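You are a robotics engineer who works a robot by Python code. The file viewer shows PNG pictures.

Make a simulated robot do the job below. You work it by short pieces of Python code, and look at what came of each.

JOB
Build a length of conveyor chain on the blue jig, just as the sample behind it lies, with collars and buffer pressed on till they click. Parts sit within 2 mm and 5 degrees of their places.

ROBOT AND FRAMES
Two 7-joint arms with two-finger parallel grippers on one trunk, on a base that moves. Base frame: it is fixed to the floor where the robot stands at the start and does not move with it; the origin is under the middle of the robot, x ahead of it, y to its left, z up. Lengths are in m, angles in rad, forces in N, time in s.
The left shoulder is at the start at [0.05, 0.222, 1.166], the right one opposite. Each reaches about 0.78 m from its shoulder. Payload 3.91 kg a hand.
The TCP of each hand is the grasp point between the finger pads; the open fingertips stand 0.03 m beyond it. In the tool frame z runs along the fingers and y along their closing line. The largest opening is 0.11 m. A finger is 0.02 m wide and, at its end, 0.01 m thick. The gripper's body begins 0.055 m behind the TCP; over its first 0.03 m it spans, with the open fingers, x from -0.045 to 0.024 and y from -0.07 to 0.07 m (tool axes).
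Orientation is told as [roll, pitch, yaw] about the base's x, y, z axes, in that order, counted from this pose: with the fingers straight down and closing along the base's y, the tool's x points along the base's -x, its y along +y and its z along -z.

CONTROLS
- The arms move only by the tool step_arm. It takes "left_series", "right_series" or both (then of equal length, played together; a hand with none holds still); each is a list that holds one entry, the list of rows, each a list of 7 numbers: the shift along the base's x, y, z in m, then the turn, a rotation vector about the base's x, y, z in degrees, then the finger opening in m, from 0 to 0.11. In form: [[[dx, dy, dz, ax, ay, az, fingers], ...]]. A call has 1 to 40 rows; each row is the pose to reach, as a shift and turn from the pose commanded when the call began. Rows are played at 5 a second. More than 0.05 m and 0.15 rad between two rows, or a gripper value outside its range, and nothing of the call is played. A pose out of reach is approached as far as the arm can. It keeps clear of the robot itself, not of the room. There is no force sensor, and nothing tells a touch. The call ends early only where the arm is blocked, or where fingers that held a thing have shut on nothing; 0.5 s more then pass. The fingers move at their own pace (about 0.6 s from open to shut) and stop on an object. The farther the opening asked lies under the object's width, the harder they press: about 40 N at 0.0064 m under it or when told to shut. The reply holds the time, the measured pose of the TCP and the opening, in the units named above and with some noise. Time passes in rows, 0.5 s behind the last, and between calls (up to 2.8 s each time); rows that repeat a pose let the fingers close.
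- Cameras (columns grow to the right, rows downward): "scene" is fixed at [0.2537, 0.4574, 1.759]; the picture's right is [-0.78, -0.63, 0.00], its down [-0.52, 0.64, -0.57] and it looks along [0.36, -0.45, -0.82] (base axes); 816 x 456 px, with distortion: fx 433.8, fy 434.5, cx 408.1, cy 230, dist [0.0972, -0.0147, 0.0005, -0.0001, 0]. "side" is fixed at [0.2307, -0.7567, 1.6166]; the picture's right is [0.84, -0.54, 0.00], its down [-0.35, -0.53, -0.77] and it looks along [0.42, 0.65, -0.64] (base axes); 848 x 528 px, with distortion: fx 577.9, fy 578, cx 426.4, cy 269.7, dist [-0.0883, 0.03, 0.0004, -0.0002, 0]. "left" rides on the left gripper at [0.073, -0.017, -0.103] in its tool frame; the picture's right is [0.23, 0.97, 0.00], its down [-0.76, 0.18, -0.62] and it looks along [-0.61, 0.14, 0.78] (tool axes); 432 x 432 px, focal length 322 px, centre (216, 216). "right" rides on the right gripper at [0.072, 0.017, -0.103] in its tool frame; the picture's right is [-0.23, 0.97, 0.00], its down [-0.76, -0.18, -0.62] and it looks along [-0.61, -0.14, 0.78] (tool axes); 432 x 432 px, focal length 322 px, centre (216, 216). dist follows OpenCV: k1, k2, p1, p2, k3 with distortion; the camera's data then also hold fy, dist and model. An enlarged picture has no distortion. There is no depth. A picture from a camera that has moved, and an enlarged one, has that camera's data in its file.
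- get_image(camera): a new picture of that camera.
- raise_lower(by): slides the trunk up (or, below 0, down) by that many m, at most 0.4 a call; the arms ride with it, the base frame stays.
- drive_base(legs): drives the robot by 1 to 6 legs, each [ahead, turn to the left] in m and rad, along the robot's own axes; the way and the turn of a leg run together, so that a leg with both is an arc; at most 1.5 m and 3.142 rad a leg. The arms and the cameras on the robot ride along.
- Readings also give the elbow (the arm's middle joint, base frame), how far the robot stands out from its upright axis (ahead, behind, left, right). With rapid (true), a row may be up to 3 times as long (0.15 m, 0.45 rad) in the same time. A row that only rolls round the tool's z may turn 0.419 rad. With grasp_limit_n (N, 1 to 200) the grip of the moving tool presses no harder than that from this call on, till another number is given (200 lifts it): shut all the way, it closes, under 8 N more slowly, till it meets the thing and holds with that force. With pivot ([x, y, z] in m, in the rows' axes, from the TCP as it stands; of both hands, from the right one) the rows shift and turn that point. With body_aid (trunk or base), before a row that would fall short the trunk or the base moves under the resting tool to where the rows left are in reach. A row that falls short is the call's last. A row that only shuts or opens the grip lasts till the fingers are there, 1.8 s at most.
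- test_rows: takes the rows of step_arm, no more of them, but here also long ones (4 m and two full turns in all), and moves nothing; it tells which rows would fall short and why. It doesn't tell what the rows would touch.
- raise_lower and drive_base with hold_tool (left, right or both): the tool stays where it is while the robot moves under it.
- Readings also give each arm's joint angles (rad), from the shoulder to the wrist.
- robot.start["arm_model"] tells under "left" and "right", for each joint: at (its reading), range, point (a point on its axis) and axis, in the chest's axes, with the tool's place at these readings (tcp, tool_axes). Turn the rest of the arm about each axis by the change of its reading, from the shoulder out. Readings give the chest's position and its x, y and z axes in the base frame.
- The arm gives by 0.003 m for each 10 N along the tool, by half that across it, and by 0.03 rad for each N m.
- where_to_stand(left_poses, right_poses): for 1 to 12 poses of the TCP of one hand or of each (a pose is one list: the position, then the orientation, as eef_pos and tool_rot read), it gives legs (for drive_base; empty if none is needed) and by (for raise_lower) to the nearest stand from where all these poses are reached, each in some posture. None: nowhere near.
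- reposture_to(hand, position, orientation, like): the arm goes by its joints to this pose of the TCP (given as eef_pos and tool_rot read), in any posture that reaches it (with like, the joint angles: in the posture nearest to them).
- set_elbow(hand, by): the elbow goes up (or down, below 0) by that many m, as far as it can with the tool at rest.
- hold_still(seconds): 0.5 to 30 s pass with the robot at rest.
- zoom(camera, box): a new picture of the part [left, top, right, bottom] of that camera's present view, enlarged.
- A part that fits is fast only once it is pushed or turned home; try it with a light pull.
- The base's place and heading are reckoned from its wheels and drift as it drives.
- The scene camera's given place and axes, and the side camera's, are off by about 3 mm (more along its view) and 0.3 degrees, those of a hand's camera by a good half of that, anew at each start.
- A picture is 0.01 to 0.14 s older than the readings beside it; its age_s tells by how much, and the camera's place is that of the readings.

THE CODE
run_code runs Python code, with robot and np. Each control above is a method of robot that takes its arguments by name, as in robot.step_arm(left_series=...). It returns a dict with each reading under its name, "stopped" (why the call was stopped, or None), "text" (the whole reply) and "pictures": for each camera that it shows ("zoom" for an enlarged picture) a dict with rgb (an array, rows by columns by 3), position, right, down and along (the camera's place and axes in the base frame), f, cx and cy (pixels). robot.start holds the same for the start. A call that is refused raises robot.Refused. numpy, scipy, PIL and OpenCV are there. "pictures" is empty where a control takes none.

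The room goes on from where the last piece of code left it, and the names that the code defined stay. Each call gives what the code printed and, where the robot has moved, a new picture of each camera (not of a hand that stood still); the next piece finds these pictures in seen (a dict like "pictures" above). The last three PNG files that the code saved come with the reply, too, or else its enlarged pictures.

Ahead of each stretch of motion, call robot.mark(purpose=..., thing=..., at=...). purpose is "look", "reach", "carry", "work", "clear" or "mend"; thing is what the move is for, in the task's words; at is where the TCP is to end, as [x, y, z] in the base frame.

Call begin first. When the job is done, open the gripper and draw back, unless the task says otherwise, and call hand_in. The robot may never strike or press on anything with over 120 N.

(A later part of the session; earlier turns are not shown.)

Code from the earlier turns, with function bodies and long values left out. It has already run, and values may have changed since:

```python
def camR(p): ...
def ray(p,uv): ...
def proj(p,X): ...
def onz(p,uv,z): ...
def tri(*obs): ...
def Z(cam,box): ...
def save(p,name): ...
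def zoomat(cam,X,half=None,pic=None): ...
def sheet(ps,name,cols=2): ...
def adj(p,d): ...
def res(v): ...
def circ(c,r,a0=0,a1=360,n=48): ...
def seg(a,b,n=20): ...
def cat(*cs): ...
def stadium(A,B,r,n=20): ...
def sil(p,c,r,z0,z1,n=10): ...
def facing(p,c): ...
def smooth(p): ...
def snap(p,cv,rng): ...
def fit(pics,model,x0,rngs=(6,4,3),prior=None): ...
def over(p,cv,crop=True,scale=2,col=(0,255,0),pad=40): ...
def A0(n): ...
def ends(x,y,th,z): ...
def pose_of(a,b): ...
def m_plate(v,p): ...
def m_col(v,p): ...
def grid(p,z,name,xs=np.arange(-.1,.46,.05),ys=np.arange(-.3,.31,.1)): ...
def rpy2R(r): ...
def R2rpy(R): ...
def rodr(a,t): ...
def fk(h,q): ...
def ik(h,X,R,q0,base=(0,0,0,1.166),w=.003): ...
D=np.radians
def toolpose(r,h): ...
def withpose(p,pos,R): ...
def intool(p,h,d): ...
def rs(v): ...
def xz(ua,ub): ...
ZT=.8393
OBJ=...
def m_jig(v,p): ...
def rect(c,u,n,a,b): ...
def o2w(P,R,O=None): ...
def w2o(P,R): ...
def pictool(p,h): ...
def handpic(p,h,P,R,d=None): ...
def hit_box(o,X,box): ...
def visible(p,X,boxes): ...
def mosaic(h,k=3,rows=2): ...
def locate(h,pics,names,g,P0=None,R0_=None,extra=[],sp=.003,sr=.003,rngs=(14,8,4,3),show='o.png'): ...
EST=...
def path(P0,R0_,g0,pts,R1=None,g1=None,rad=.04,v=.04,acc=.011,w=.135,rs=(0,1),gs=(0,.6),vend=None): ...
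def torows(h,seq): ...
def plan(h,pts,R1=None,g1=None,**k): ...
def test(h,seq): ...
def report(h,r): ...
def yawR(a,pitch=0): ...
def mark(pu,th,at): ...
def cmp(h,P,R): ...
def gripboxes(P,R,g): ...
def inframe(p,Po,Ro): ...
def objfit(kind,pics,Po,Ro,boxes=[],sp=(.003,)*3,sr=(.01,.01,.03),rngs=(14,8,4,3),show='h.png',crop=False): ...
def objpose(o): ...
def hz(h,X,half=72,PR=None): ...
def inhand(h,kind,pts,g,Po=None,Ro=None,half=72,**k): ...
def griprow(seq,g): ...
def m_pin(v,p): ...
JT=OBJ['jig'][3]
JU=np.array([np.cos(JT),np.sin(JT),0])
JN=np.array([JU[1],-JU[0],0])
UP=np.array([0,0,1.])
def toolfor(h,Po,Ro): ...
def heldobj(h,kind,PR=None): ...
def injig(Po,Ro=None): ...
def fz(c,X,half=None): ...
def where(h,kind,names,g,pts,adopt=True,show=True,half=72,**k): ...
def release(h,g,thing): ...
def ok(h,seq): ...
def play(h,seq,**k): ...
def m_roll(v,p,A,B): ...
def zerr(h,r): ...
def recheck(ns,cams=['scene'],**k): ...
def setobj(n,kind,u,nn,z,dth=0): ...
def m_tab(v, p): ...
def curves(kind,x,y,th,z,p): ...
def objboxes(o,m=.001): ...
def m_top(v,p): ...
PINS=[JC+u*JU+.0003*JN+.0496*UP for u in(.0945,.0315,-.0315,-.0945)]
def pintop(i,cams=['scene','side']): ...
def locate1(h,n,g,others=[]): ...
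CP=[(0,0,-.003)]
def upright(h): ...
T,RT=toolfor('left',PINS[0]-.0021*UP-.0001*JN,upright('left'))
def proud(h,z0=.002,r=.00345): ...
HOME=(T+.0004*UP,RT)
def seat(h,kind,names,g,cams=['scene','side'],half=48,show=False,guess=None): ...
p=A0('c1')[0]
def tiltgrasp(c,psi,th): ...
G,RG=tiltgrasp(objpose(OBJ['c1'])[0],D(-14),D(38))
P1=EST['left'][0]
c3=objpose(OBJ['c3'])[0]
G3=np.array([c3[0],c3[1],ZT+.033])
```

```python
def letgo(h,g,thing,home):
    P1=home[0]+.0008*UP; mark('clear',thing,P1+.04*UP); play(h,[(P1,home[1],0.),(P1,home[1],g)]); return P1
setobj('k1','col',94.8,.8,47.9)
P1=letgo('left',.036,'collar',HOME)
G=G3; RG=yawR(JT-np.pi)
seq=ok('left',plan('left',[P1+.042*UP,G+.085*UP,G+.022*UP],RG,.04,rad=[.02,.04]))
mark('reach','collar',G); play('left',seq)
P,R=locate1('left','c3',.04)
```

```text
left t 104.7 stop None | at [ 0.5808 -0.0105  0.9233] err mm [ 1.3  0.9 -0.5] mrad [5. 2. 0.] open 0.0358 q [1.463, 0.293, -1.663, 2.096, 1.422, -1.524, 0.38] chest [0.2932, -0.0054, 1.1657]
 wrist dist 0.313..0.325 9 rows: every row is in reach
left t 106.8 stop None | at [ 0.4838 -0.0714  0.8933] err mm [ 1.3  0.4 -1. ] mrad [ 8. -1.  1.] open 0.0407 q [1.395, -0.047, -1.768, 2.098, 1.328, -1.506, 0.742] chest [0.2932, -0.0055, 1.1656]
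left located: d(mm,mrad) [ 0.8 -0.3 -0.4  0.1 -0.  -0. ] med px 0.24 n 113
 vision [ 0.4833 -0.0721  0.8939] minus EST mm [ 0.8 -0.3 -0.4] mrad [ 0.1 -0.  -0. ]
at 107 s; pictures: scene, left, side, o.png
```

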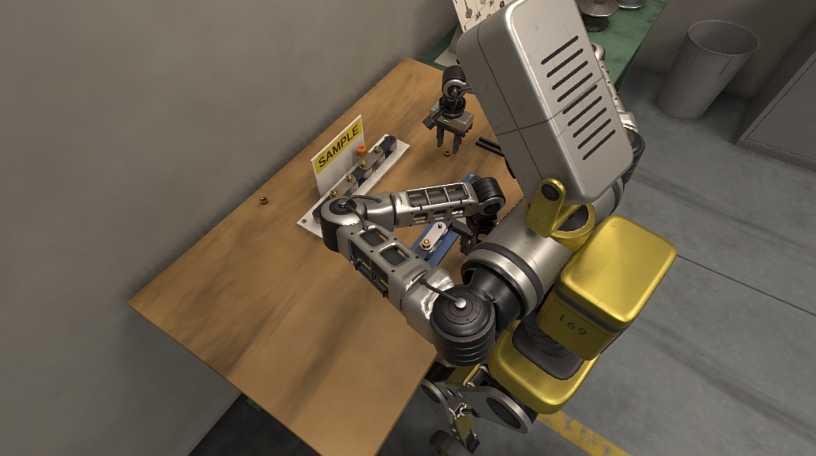

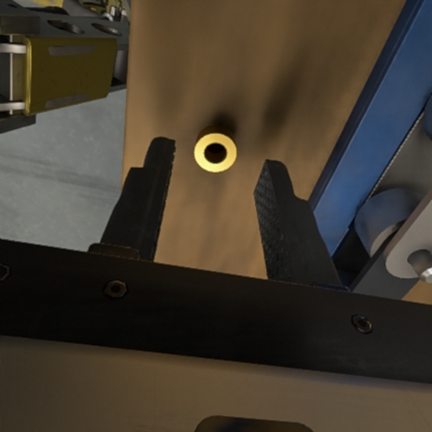

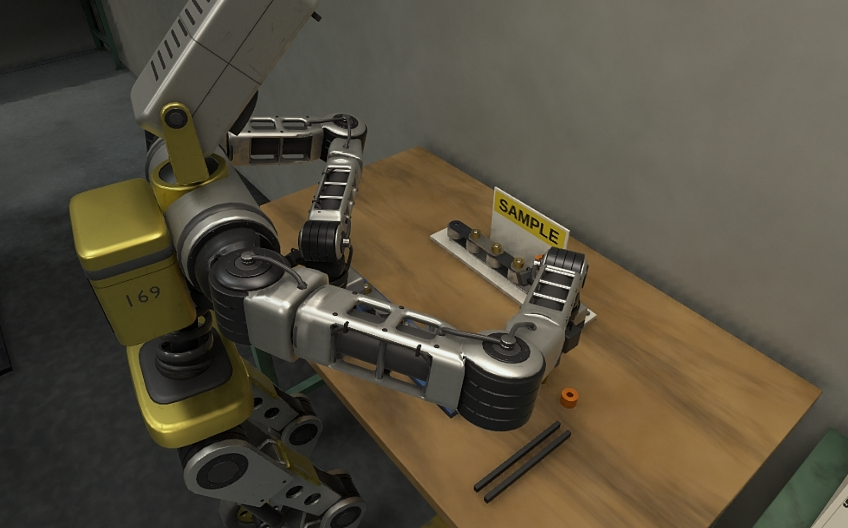

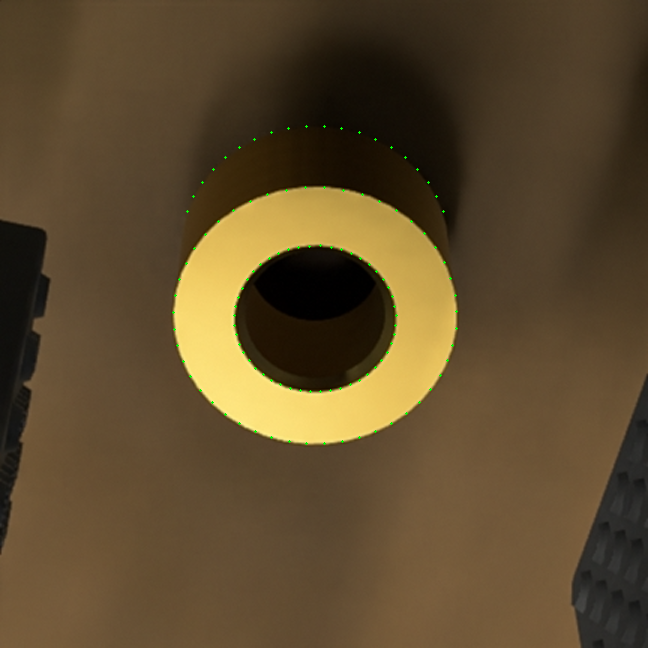

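```python
BIAS=.00015*JU-.00019*JN
PINS[0]=pintop(0,['scene'])+BIAS; PINS[1]=pintop(1,['scene'])+BIAS; recheck(['plate'],show=None)
EST['left']=(P,R)
r=play('left',ok('left',griprow(plan('left',[G],RG,.035,acc=.005),0.0))); assert .017<r['left_opening']<.023
o=OBJ.pop('c3'); inhand('left','col',CP,.021,*objpose(o),half=48,sr=(.005,.005,1e-5))
T,RT=toolfor('left',PINS[1]-.0018*UP,np.eye(3))
seq=ok('left',plan('left',[G+.085*UP,T+.04*UP,T+.019*UP],RT,rad=[.04,.018]))
mark('carry','collar',T); play('left',seq)
Po,Ro=where('left','col',['jig','linkM','plate','tabp','k1'],.021,CP,half=48,sr=(.005,.005,1e-5))
injig(*objfit('col',[fz('scene',Po)],Po,Ro,gripboxes(*EST['left'],.021),sp=(.003,.003,.0001),sr=(.003,.003,1e-5),rngs=(4,3),crop=True,show='f.png'))
```

```text
pin 1 (0.27, 54, 62)  jig u,n,z mm [94.99  0.98 49.62]
pin 2 (0.28, 60, 62)  jig u,n,z mm [32.1   0.57 49.7 ]
plate objfit d(mm,mrad) [ 0.3  0.1  0.  -0.  -0.   1.5] med px 0.22 n 66
  jig u,n,z mm [63.34  0.59 36.55] rpy deg [-0.    0.   -0.14]
 wrist dist 0.326..0.331 6 rows: every row is in reach
left t 108.5 stop None | at [ 0.4845 -0.0717  0.8729] err mm [2.  0.1 0.6] mrad [ 8. -0.  1.] open 0.0193 q [1.374, -0.051, -1.827, 2.077, 1.283, -1.463, 0.742] chest [0.2932, -0.0055, 1.1648]
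 objfit d(mm,mrad) [-0.1  0.  -0.  -1.8  0.4 -0. ] med px 0.25 n 99
 in tool mm [ 0.05 -0.14 21.94] world [ 0.4824 -0.0718  0.8504] rpy deg [-0.11  0.02 -0.  ]
 wrist dist 0.320..0.373 9 rows: every row is in reach
left t 110.7 stop None | at [ 0.5873 -0.0718  0.9419] err mm [1.7 1.7 0.2] mrad [ 6. -1.  2.] open 0.0193 q [1.489, 0.089, -1.611, 1.899, 1.48, -1.562, 0.384] chest [0.2932, -0.0055, 1.1648]
left located: d(mm,mrad) [ 0.8  0.9  0.7  0.9 -0.5 -0.6] med px 0.28 n 187
 vision [ 0.5864 -0.0726  0.9424] minus EST mm [0.8 0.9 0.7] mrad [ 0.9 -0.5 -0.6]
 objfit d(mm,mrad) [ 0.1 -0.2 -0.3 -2.3 -0.1 -0. ] med px 0.25 n 96
 in tool mm [-0.15 -0.09 22.25] world [ 0.5863 -0.0727  0.9201] rpy deg [-0.08 -0.03 -0.03]
  jig u,n,z mm [32.9   1.35 67.25] rpy deg [ -0.08  -0.03 -95.74]
 objfit d(mm,mrad) [ 0.5 -0.2  0.  -0.1 -0.  -0. ] med px 0.22 n 73
  jig u,n,z mm [32.62  1.79 67.25] rpy deg [ -0.09  -0.03 -95.74]
at 111 s; pictures: scene, left, side, o.png, h.png, f.png
```

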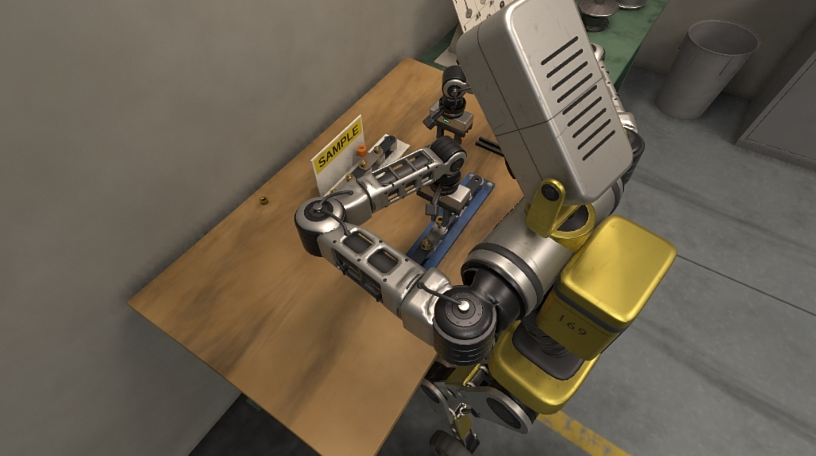

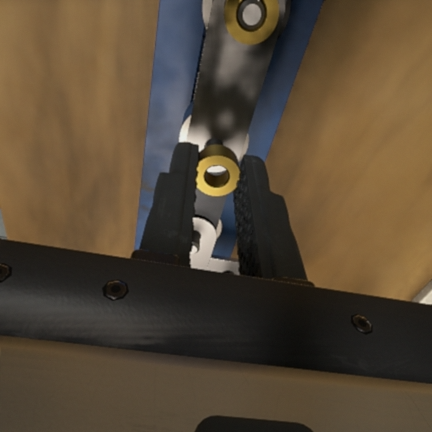

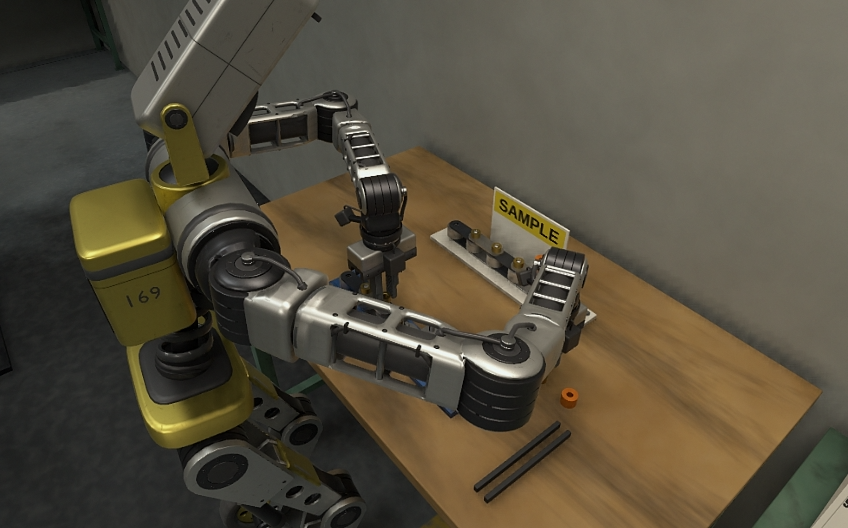

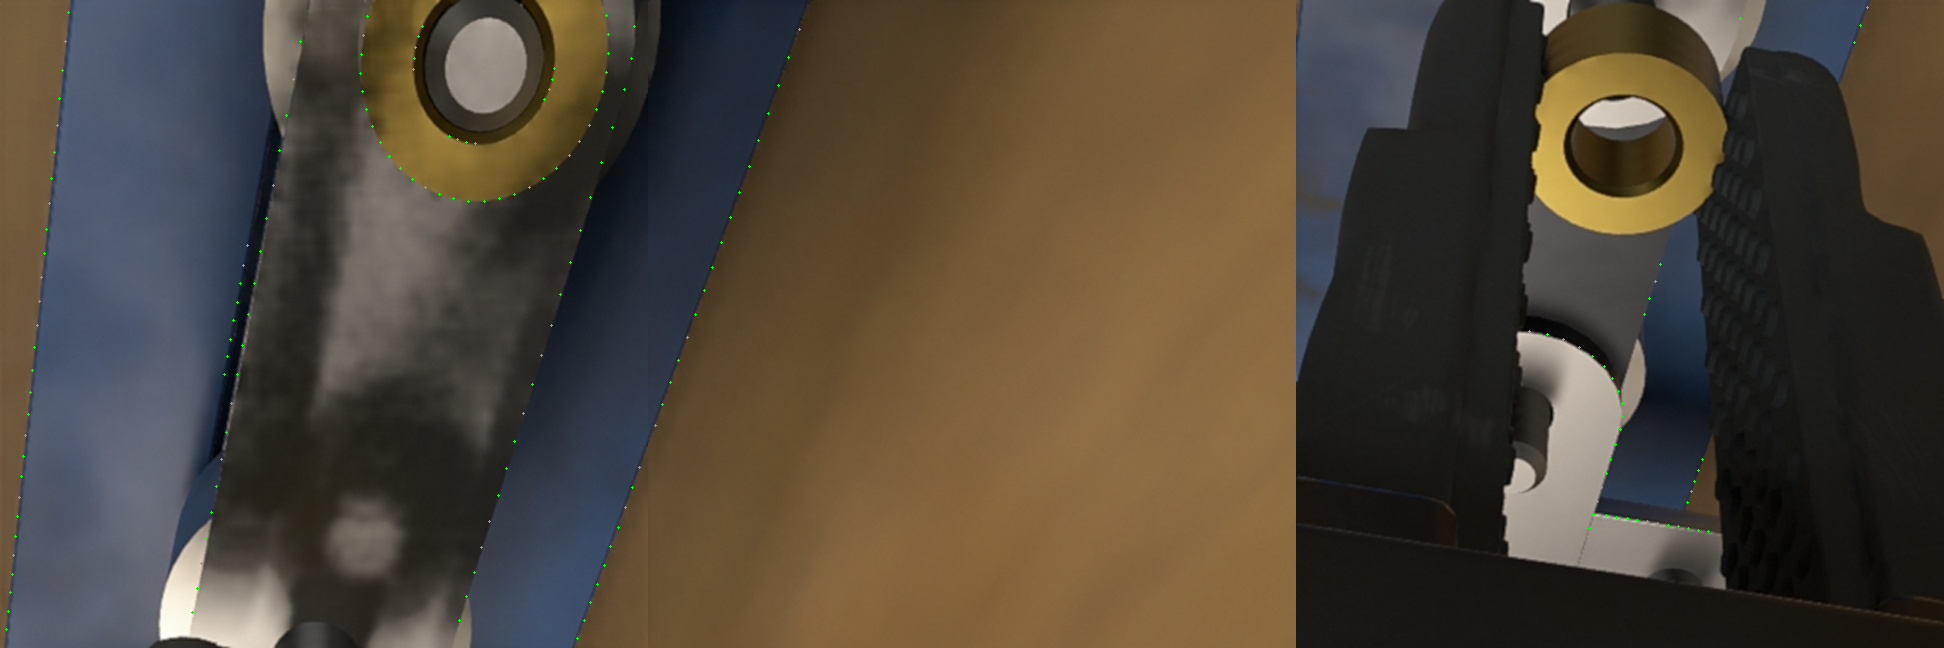

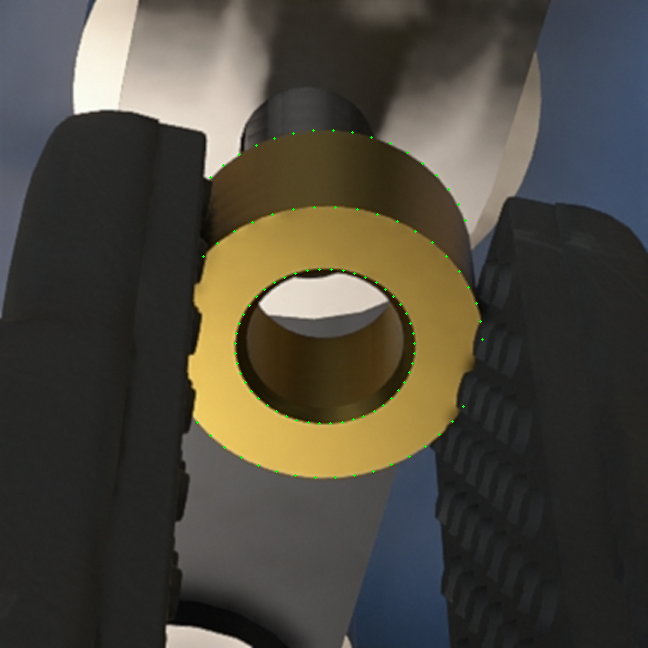

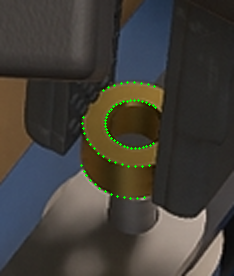

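```python
def pressfit(h,T,RT,thing,push=.0075,pull=.003,lat=np.zeros(3),above=.015):
    mark('work',thing,T)
    r=play(h,plan(h,[T+above*UP,T-.001*UP],RT,v=.004,acc=.002,rad=.002,rs=(0,.25))); assert zerr(h,r)<.0045
    seq=plan(h,[T+push*(lat-UP)],v=.003,acc=.002); seq.append(seq[-1])
    seq+=path(*seq[-1],[T-pull*(lat-UP)],v=.004,acc=.003)
    return play(h,seq)
T,RT=toolfor('left',PINS[1]-.0018*UP-.0004*JN-.0001*JU,upright('left')); HOME=(T,RT)
pressfit('left',T,RT,'collar')
seat('left','col',['jig','k1','plate'],.021,cams=['scene'],guess=(T+.001*UP,RT)); proud('left',.001)
```

```text
left t 112.6 stop None | at [ 0.5862 -0.0738  0.9234] err mm [ 1.1 -0.3  1.4] mrad [ 4. -3.  2.] open 0.0193 q [1.456, 0.082, -1.646, 1.89, 1.435, -1.534, 0.386] chest [0.2932, -0.0054, 1.1649]
left t 114.8 stop None | at [ 0.5851 -0.0738  0.9224] err mm [-0.  -0.3 -3.6] mrad [ 2. -1.  2.] open 0.0193 q [1.468, 0.082, -1.66, 1.89, 1.445, -1.52, 0.389] chest [0.2936, -0.0055, 1.165]
left located: d(mm,mrad) [ 0.2 -0.2 -0.9 -0.5  8.7 -2.2] med px 0.51 n 137
 vision [ 0.5853 -0.0737  0.9232] minus EST mm [ 0.2 -0.2 -0.9] mrad [-0.5  8.7 -2.2]
 objfit d(mm,mrad) [-0.   0.1  0.2 -1.3  0.6  0. ] med px 0.24 n 93
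 in tool mm [-0.02 -0.11 22.01] world [ 0.585  -0.0737  0.9011] rpy deg [-0.1   0.53 -0.16]
  jig u,n,z mm [32.08 -0.07 48.27] rpy deg [ -0.1    0.53 -95.86]
 objfit d(mm,mrad) [-0.2 -0.1 -0.   0.1  0.  -0. ] med px 0.46 n 71
  jig u,n,z mm [31.99 -0.25 48.25] rpy deg [ -0.1    0.54 -95.86]
  pin top above part top mm [1.65] (0.23, 40, 40)
at 115 s; pictures: scene, left, side, h.png, f.png
```

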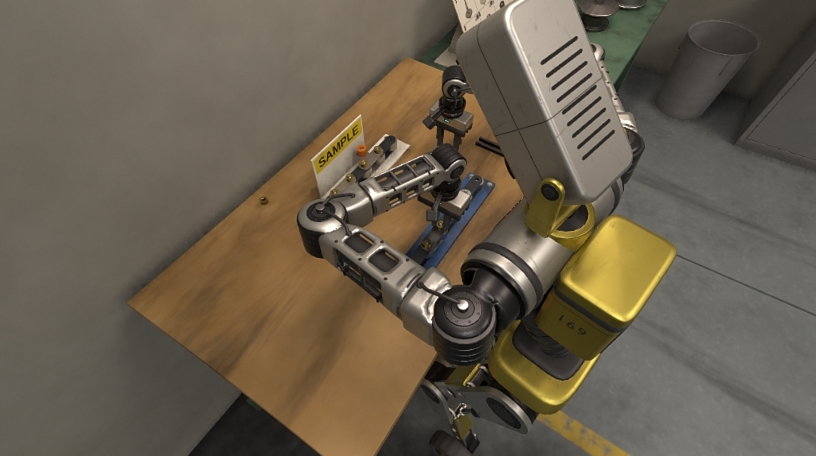

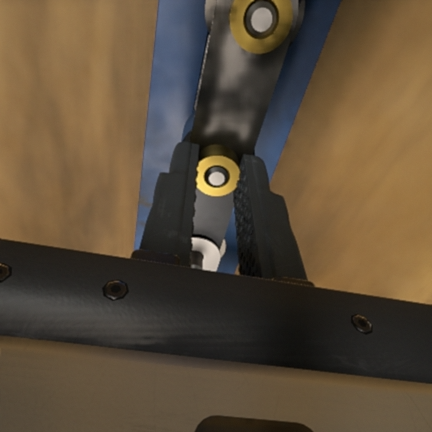

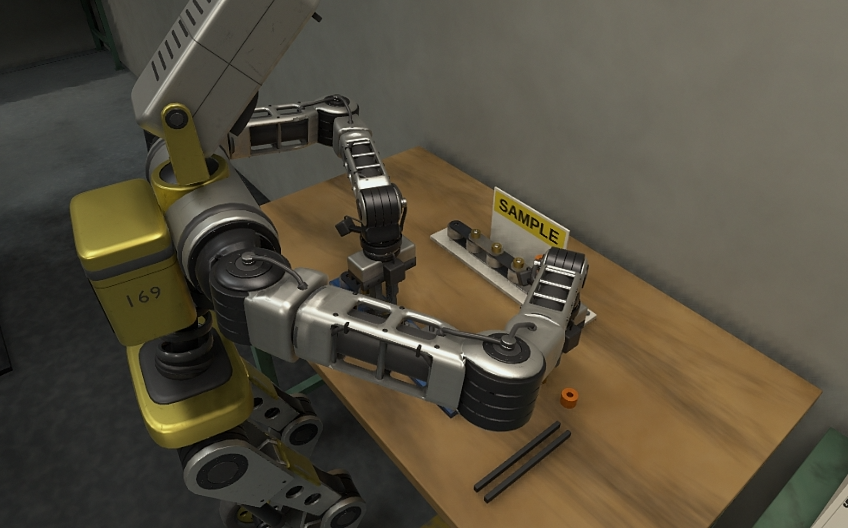

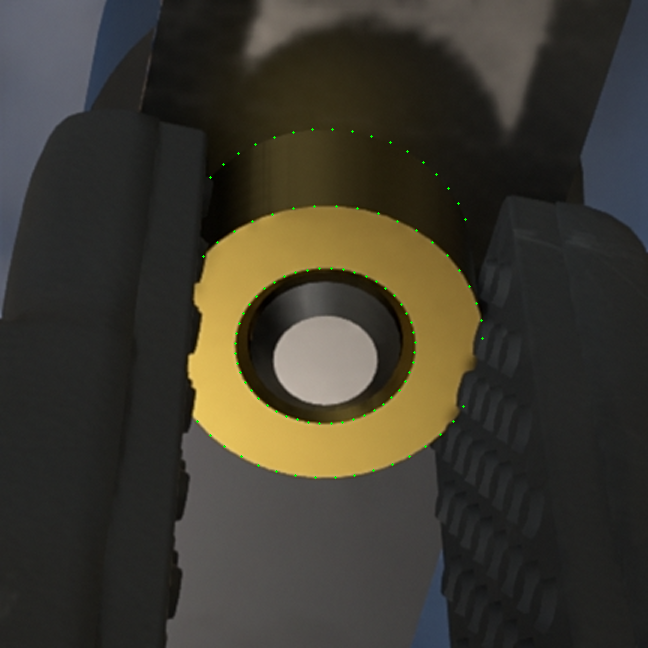

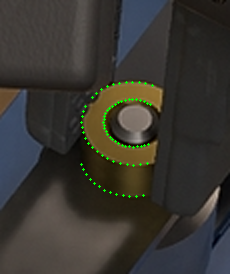

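```python
import itertools
def cloud(lo,hi,n): return np.array(list(itertools.product(*[np.linspace(a_,b_,k) for a_,b_,k in zip(lo,hi,n)])))
GCL=np.vstack([cloud([-.011,-.033,0],[.011,.033,.03],(2,5,3)),cloud([-.012,-.045,-.055],[.012,.045,0],(2,5,4)),cloud([-.045,-.072,-.11],[.026,.072,-.055],(4,9,3)),cloud([.06,-.045,-.14],[.11,.01,-.09],(3,3,3)),cloud([-.05,-.055,-.24],[.05,.055,-.11],(3,3,4))])
RJ=rodr(UP,JT)
OBST={'sign':(np.array([.9185,-.073,0]),RJ,[-.1,-.003,.84],[.1,.003,.99]),'sample':(np.array([.867,-.0775,0]),RJ,[-.177,-.02,.84],[.177,.02,.886]),'sampletop':(np.array([.867,-.0775,0]),RJ,[-.11,-.045,.84],[.11,.015,.91]),'wall':(np.array([1.063,.128,0]),RJ,[-1,-1,0],[1,0,2])}
def clear(seq):
    X=np.vstack([P+GCL@R.T for P,R,g in seq]); o={}
    for n,(c,R,lo,hi) in OBST.items():
        q=(X-c)@R; o[n]=round(float(np.linalg.norm(np.maximum(0,np.maximum(np.array(lo)-q,q-np.array(hi))),axis=1).min()*1000))
    print(' clearance mm',o); return min(o.values())
G,RG=tiltgrasp(objpose(OBJ['c1'])[0],D(-18),D(36)); clear([(G,RG,0)])
P1=HOME[0]+.0008*UP
WP=[P1+.055*UP,np.array([.83,.17,.98]),G+[-.03,.012,.07],G+[-.008,.0025,.024]]
seq=path(P1,HOME[1],.036,WP,RG,.04,rad=[.03,.1,.04],rs=(.08,.85)); assert clear(seq)>15
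ok('left',seq+path(*seq[-1],[G]))
setobj('k2','col',32.1,.1,47.9)
letgo('left',.036,'collar',HOME)
mark('reach','collar',G); play('left',seq)
P,R=locate1('left','c1',.04)
for i in range(4): PINS[i]=pintop(i,['scene'])+BIAS
```

```text
clearance mm {'sign': 57, 'sample': 28, 'sampletop': 53, 'wall': 18}
 clearance mm {'sign': 57, 'sample': 40, 'sampletop': 54, 'wall': 25}
 wrist dist 0.349..0.569 22 rows: every row is in reach
left t 115.7 stop None | at [ 0.5861 -0.0731  0.9235] err mm [ 1.   0.4 -0.3] mrad [ 2. -1.  2.] open 0.0362 q [1.47, 0.082, -1.656, 1.89, 1.447, -1.52, 0.387] chest [0.2932, -0.0055, 1.1653]
left t 119.8 stop None | at [1.0014 0.1323 0.8941] err mm [ 2.1 -1.5 -0.6] mrad [-0. 10.  1.] open 0.0392 q [1.299, 0.33, -1.396, 0.764, 1.211, -0.834, 0.211] chest [0.2934, -0.0069, 1.1651]
left located: d(mm,mrad) [-0.8 -1.6 -0.8  0.   0.1 -0. ] med px 0.36 n 112
 vision [0.9986 0.1323 0.8939] minus EST mm [-0.8 -1.6 -0.8] mrad [ 0.   0.1 -0. ]
pin 1 (0.41, 54, 62)  jig u,n,z mm [94.72  0.33 49.62]
pin 2 (0.24, 54, 62)  jig u,n,z mm [31.74 -0.44 49.7 ]
pin 3 (0.26, 61, 62)  jig u,n,z mm [-31.62   0.62  49.7 ]
pin 4 (0.22, 61, 62)  jig u,n,z mm [-94.84   0.8   49.78]
at 120 s; pictures: scene, left, side, o.png
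```

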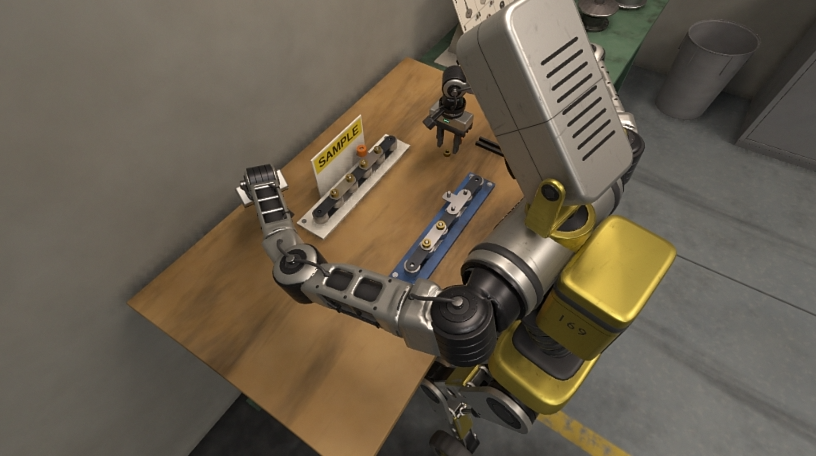

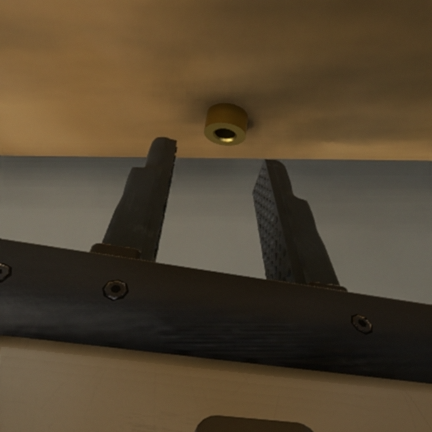

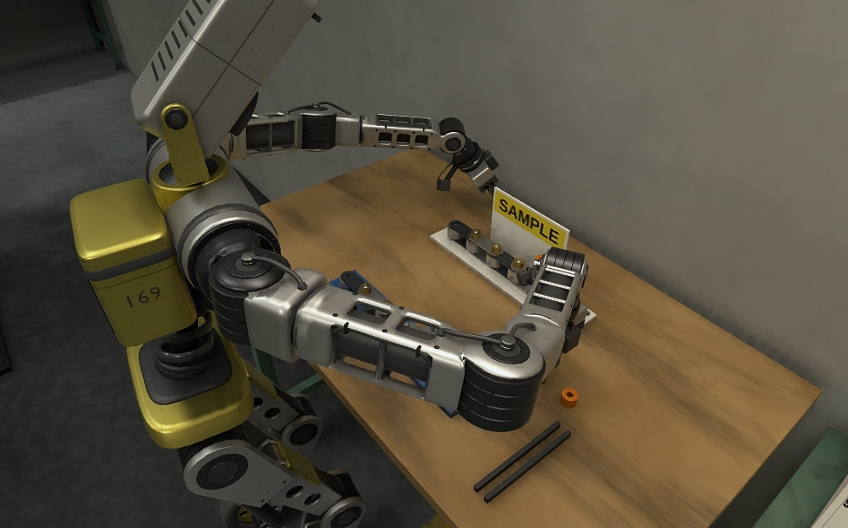

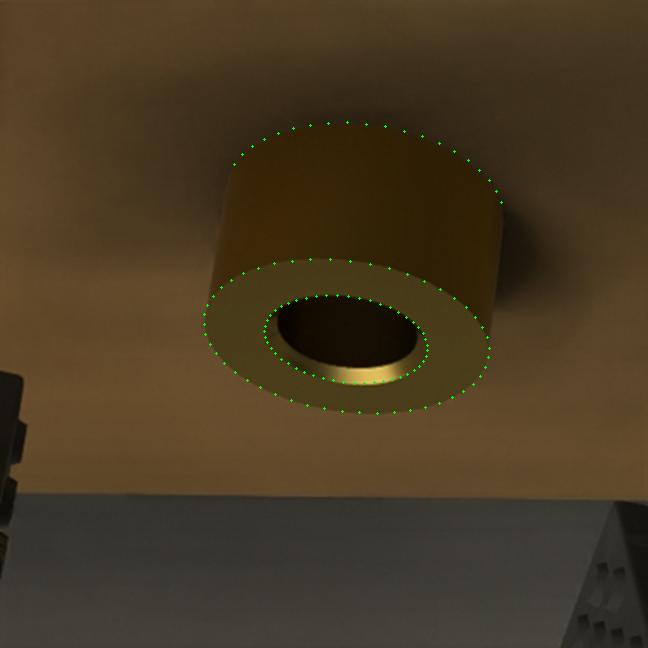

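```python
setobj('k1','col',94.87,.14,47.9); setobj('k2','col',31.9,-.63,47.9); setobj('pinL','pin',63.4,-.25,.65,-.7)
Po,Ro=objfit('plate',[fz('scene',objpose(OBJ['plate'])[0])],*objpose(OBJ['plate']),objboxes(OBJ['k1'])+objboxes(OBJ['k2']),sp=(.002,.002,.0001),sr=(.001,.001,.03),rngs=(5,3),show=None); injig(Po,Ro)
OBJ['plate'][1:4]=[*(Po+BIAS)[:2],np.arctan2(Ro[1,0],Ro[0,0])]
EST['left']=(P,R)
r=play('left',ok('left',griprow(plan('left',[G],RG,.035,acc=.005),0.0))); assert .017<r['left_opening']<.023
o=OBJ.pop('c1'); inhand('left','col',CP,.021,*objpose(o),half=48,sr=(.01,.01,1e-5),rngs=(20,10,5,3))
```

```text
objfit d(mm,mrad) [-0.4 -0.2  0.  -0.  -0.   2.5] med px 0.23 n 55
  jig u,n,z mm [63.17 -0.13 36.55] rpy deg [-0.    0.   -0.08]
 wrist dist 0.556..0.569 6 rows: every row is in reach
left t 121.6 stop None | at [1.0102 0.134  0.8717] err mm [2.9 2.7 1. ] mrad [6. 1. 1.] open 0.0194 q [1.267, 0.253, -1.377, 0.613, 1.232, -0.777, 0.119] chest [0.2934, -0.0069, 1.1651]
 objfit d(mm,mrad) [ 0.7 -0.3 -0.6 -1.2 -1.7 -0. ] med px 0.27 n 98
 in tool mm [ 2.41 -0.08 24.24] world [1.019  0.1275 0.8497] rpy deg [-0.07 -0.1   0.  ]
at 122 s; pictures: scene, left, side, h.png
```

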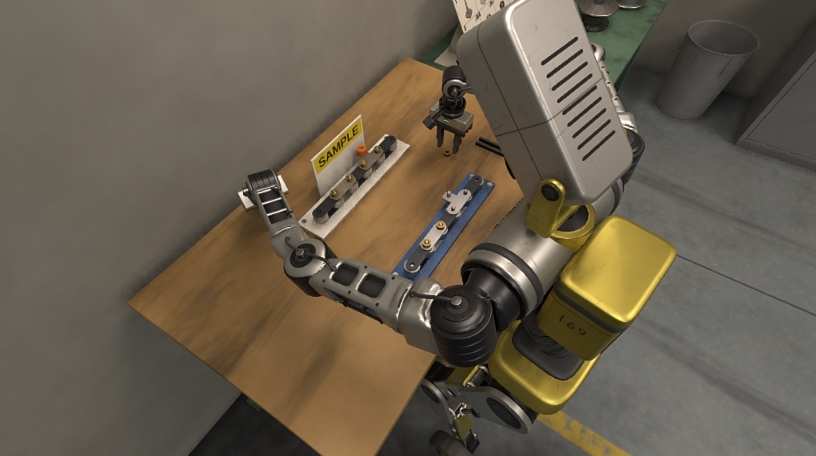

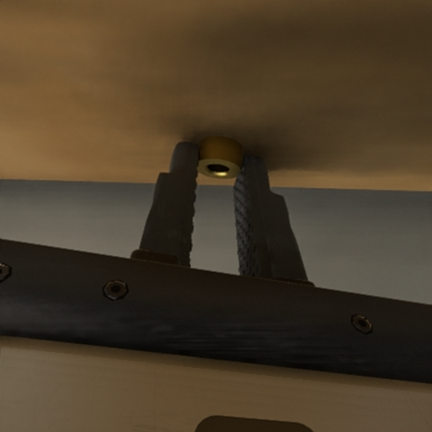

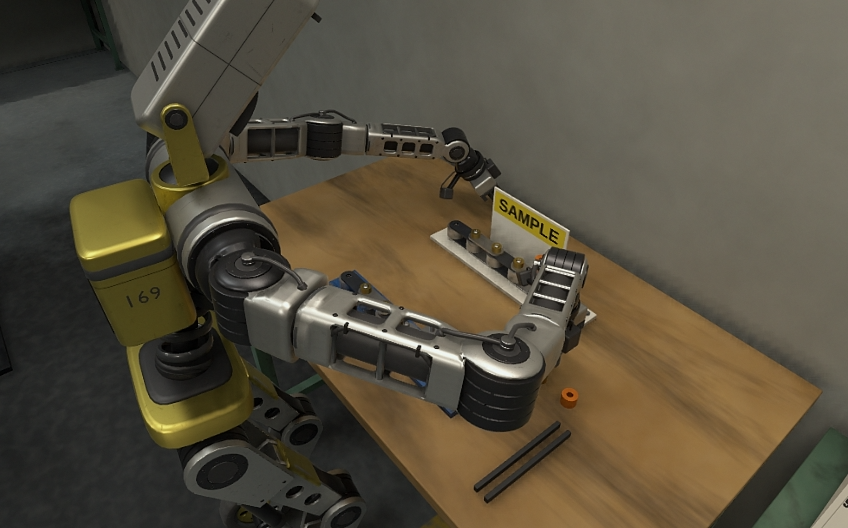

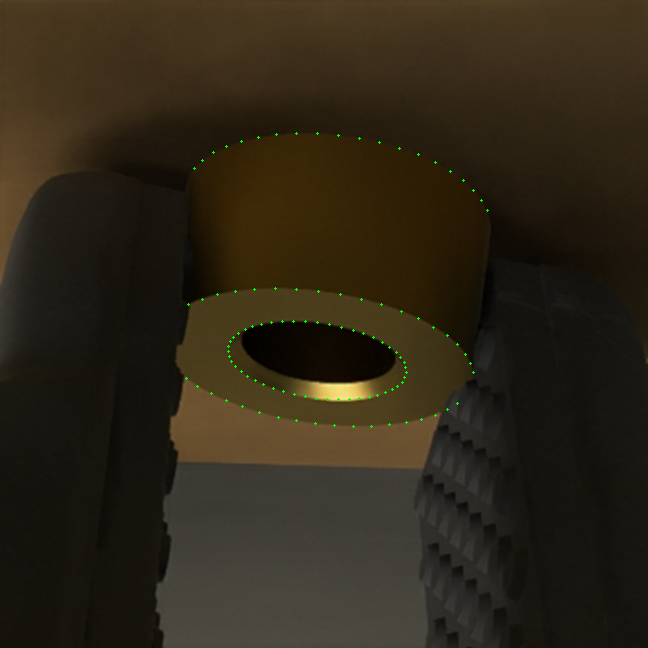

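```python
T,RT=toolfor('left',PINS[2]-.0018*UP,rodr(UP,JT-np.pi-D(-18)))
seq=plan('left',[G+[-.01,.004,.075],np.array([.80,.15,.975]),T+.045*UP,T+.019*UP],RT,rad=[.04,.1,.022],rs=(.15,.92)); assert clear(seq)>15
ok('left',seq); mark('carry','collar',T); play('left',seq)
Po,Ro=where('left','col',['jig','linkM','linkR','plate','tabp','k2','c4','buffer'],.021,CP,half=48,sr=(.01,.01,1e-5))
injig(*objfit('col',[fz('scene',Po),fz('side',Po)],Po,Ro,gripboxes(*EST['left'],.021),sp=(.003,.003,.0001),sr=(.003,.003,1e-5),rngs=(4,3),crop=True,show='f.png'))
```

```text
clearance mm {'sign': 53, 'sample': 30, 'sampletop': 54, 'wall': 18}
 wrist dist 0.316..0.566 19 rows: every row is in reach
left t 125.8 stop None | at [ 0.5912 -0.1238  0.9415] err mm [0.6 0.8 0.7] mrad [8. 1. 7.] open 0.0194 q [1.312, 0.297, -1.59, 2.084, 1.066, -1.033, 0.424] chest [0.2934, -0.0069, 1.1656]
left located: d(mm,mrad) [0.5 1.  0.7 2.8 1.2 5. ] med px 0.26 n 271
 vision [ 0.5911 -0.1237  0.9415] minus EST mm [0.5 1.  0.7] mrad [2.8 1.2 5. ]
 objfit d(mm,mrad) [ 0.  -0.4 -0.2 -3.   0.2  0. ] med px 0.24 n 105
 in tool mm [ 2.23 -0.08 24.61] world [ 0.5924 -0.1362  0.9202] rpy deg [ -0.08   0.03 -66.01]
  jig u,n,z mm [-30.84   1.05  67.34] rpy deg [  -0.08    0.03 -161.71]
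 objfit d(mm,mrad) [-0.7  0.2 -0.  -0.1  0.   0. ] med px 0.64 n 44
  jig u,n,z mm [-30.56   0.39  67.34] rpy deg [  -0.08    0.02 -161.71]
at 126 s; pictures: scene, left, side, o.png, h.png, f.png
```

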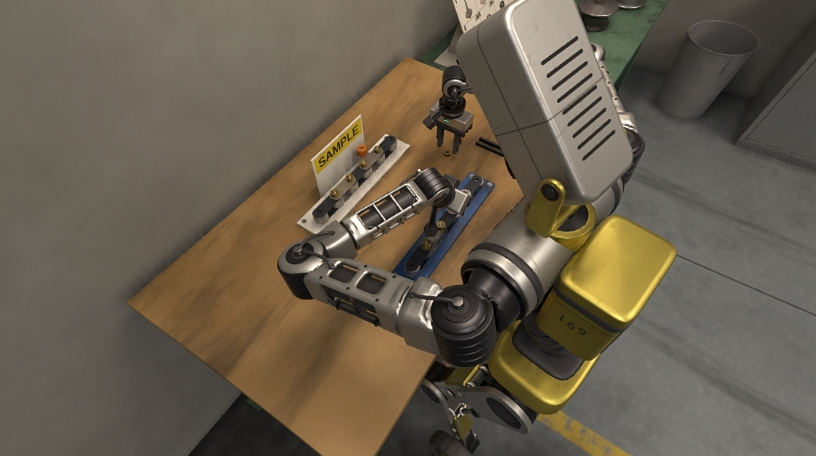

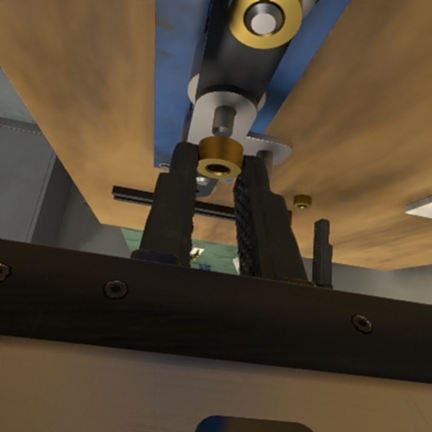

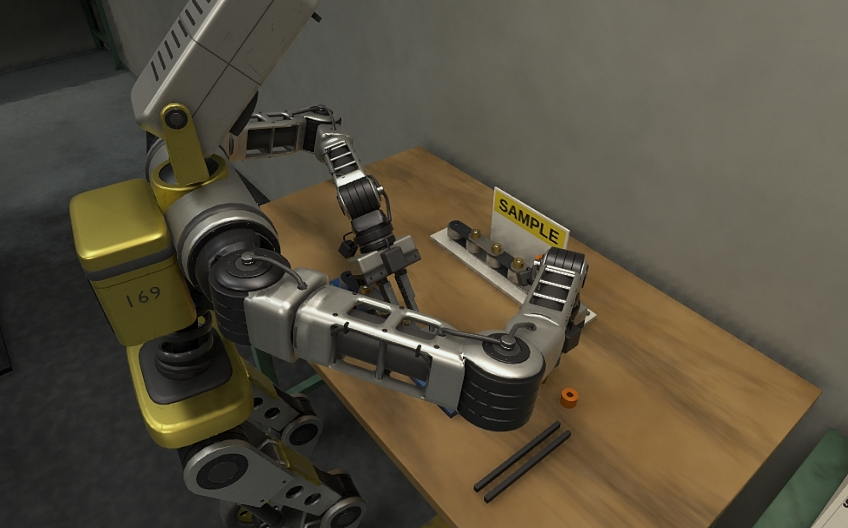

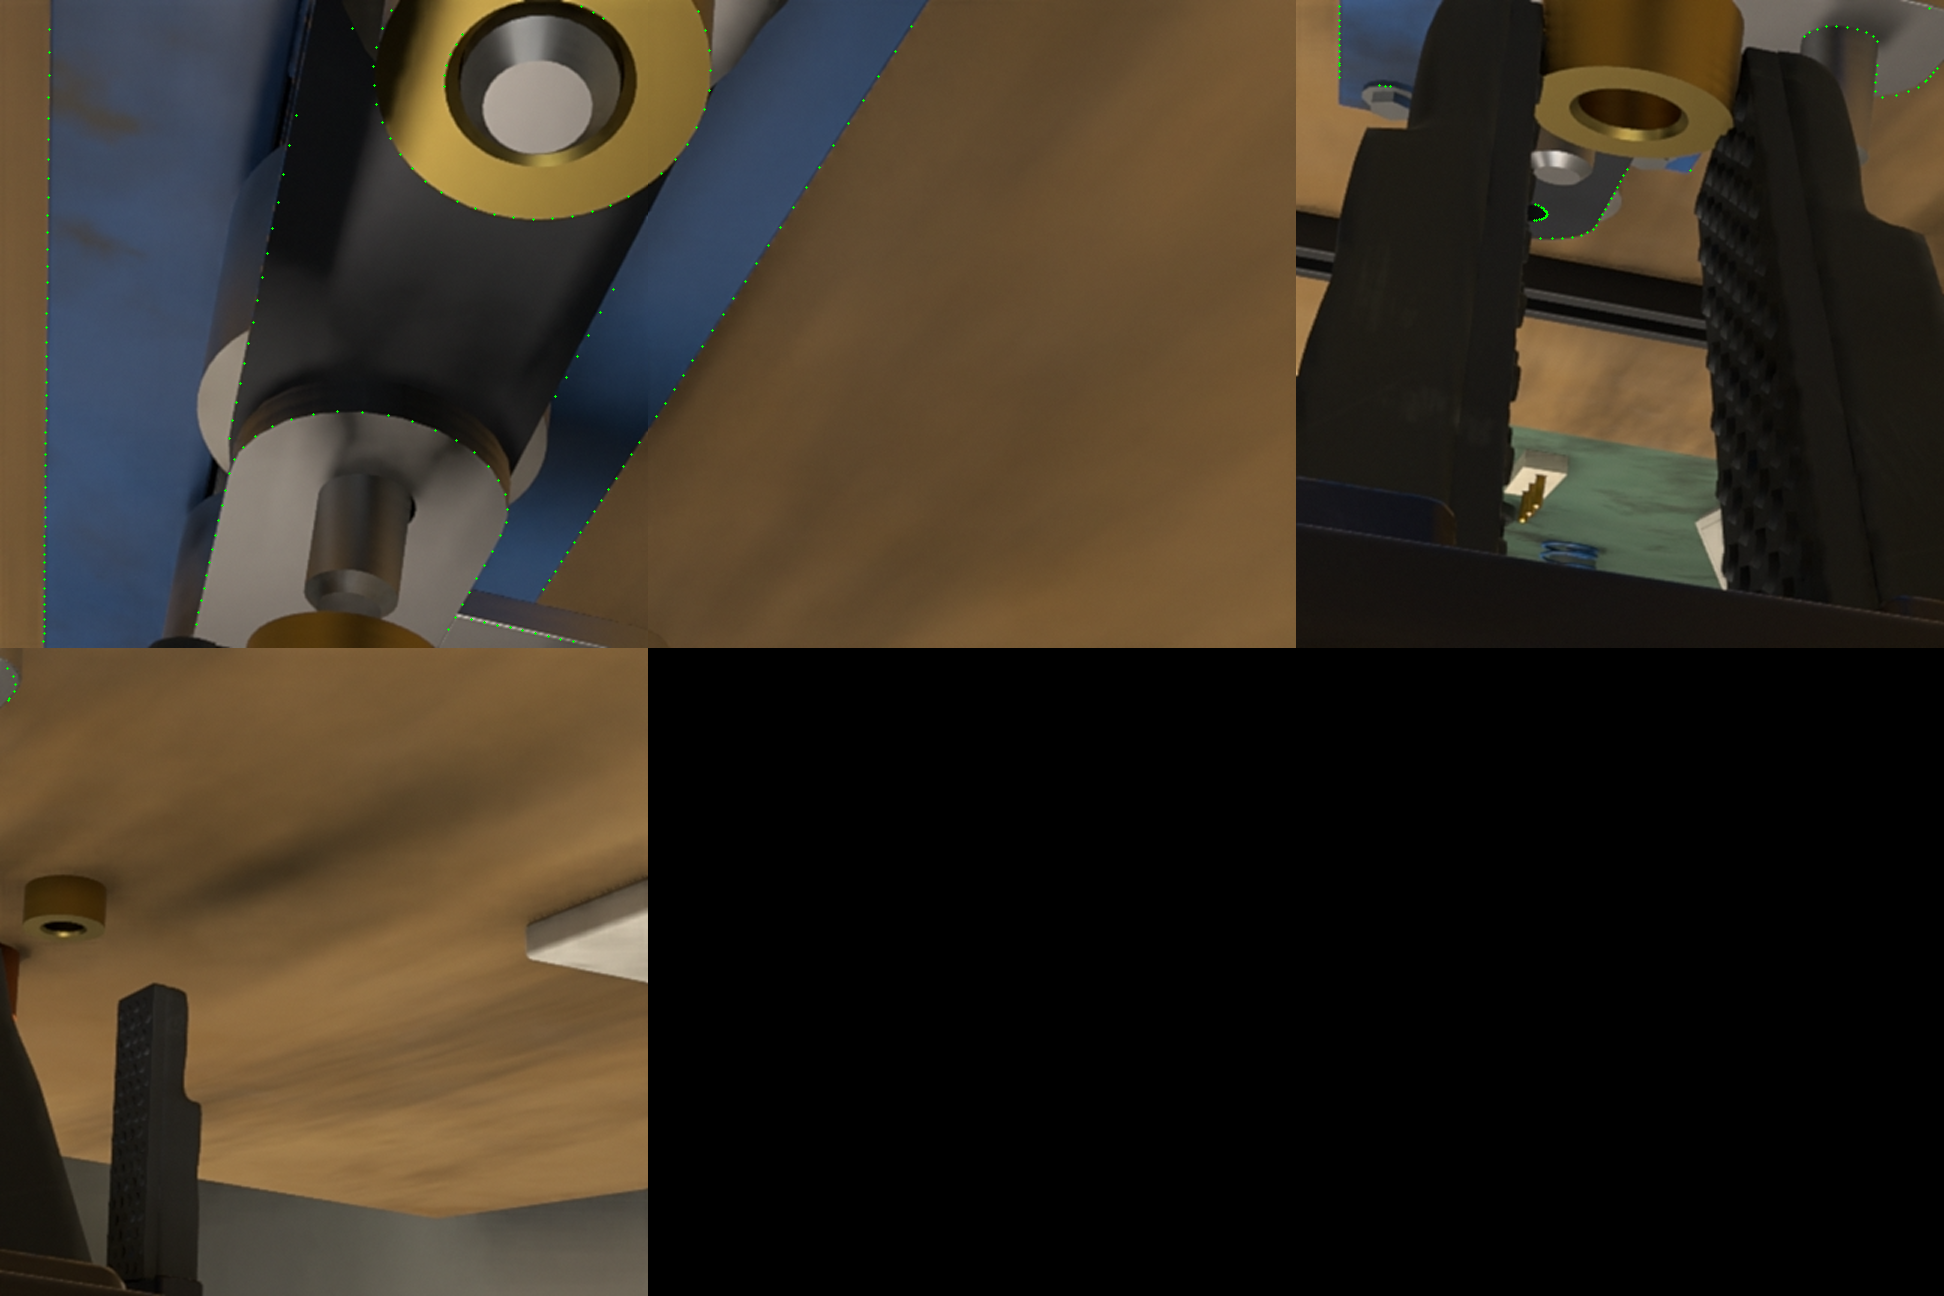

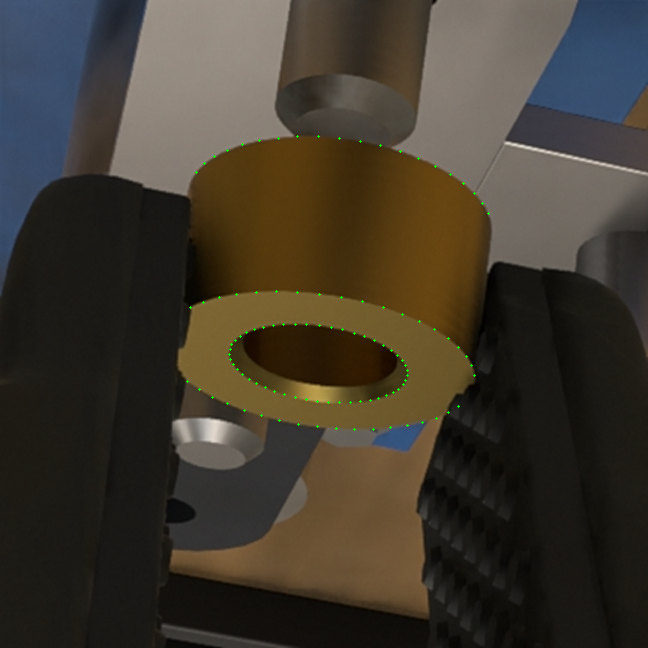

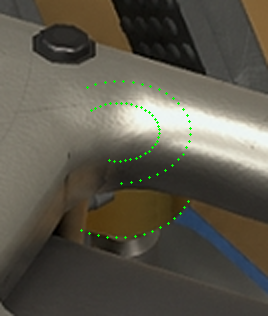

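```python
T,RT=toolfor('left',PINS[2]-.0018*UP-.0002*JN,upright('left')); HOME=(T,RT)
pressfit('left',T,RT,'collar',push=.006,pull=.0026,lat=-.28*JU)
seat('left','col',['jig','k2','linkR','tabp'],.021,cams=[],guess=(T+.0005*UP,RT)); proud('left',.001)
```

```text
left t 127.6 stop None | at [ 0.5919 -0.1235  0.9224] err mm [1.6 0.8 1.3] mrad [-1. -1.  0.] open 0.0194 q [1.272, 0.295, -1.621, 2.066, 1.014, -1.007, 0.419] chest [0.2932, -0.0067, 1.1656]
left t 129.7 stop None | at [ 0.5913 -0.1232  0.9218] err mm [ 1.1  0.4 -2.9] mrad [6. 1. 4.] open 0.0194 q [1.272, 0.295, -1.62, 2.068, 1.016, -1.014, 0.422] chest [0.2937, -0.0072, 1.1653]
left located: d(mm,mrad) [-0.2  0.3 -0.7  2.4  2.2  2.4] med px 0.28 n 201
 vision [ 0.5901 -0.1241  0.9219] minus EST mm [-0.2  0.3 -0.7] mrad [2.4 2.2 2.4]
 objfit d(mm,mrad) [-0.   0.2  0.1 -2.5  0.6  0. ] med px 0.25 n 92
 in tool mm [ 2.32 -0.09 24.45] world [ 0.5913 -0.1364  0.9007] rpy deg [ -0.15   0.06 -65.87]
  jig u,n,z mm [-30.95  -0.01  47.79] rpy deg [  -0.15    0.06 -161.57]
  pin top above part top mm [1.7] (0.24, 39, 40)
at 130 s; pictures: scene, left, side, h.png
```

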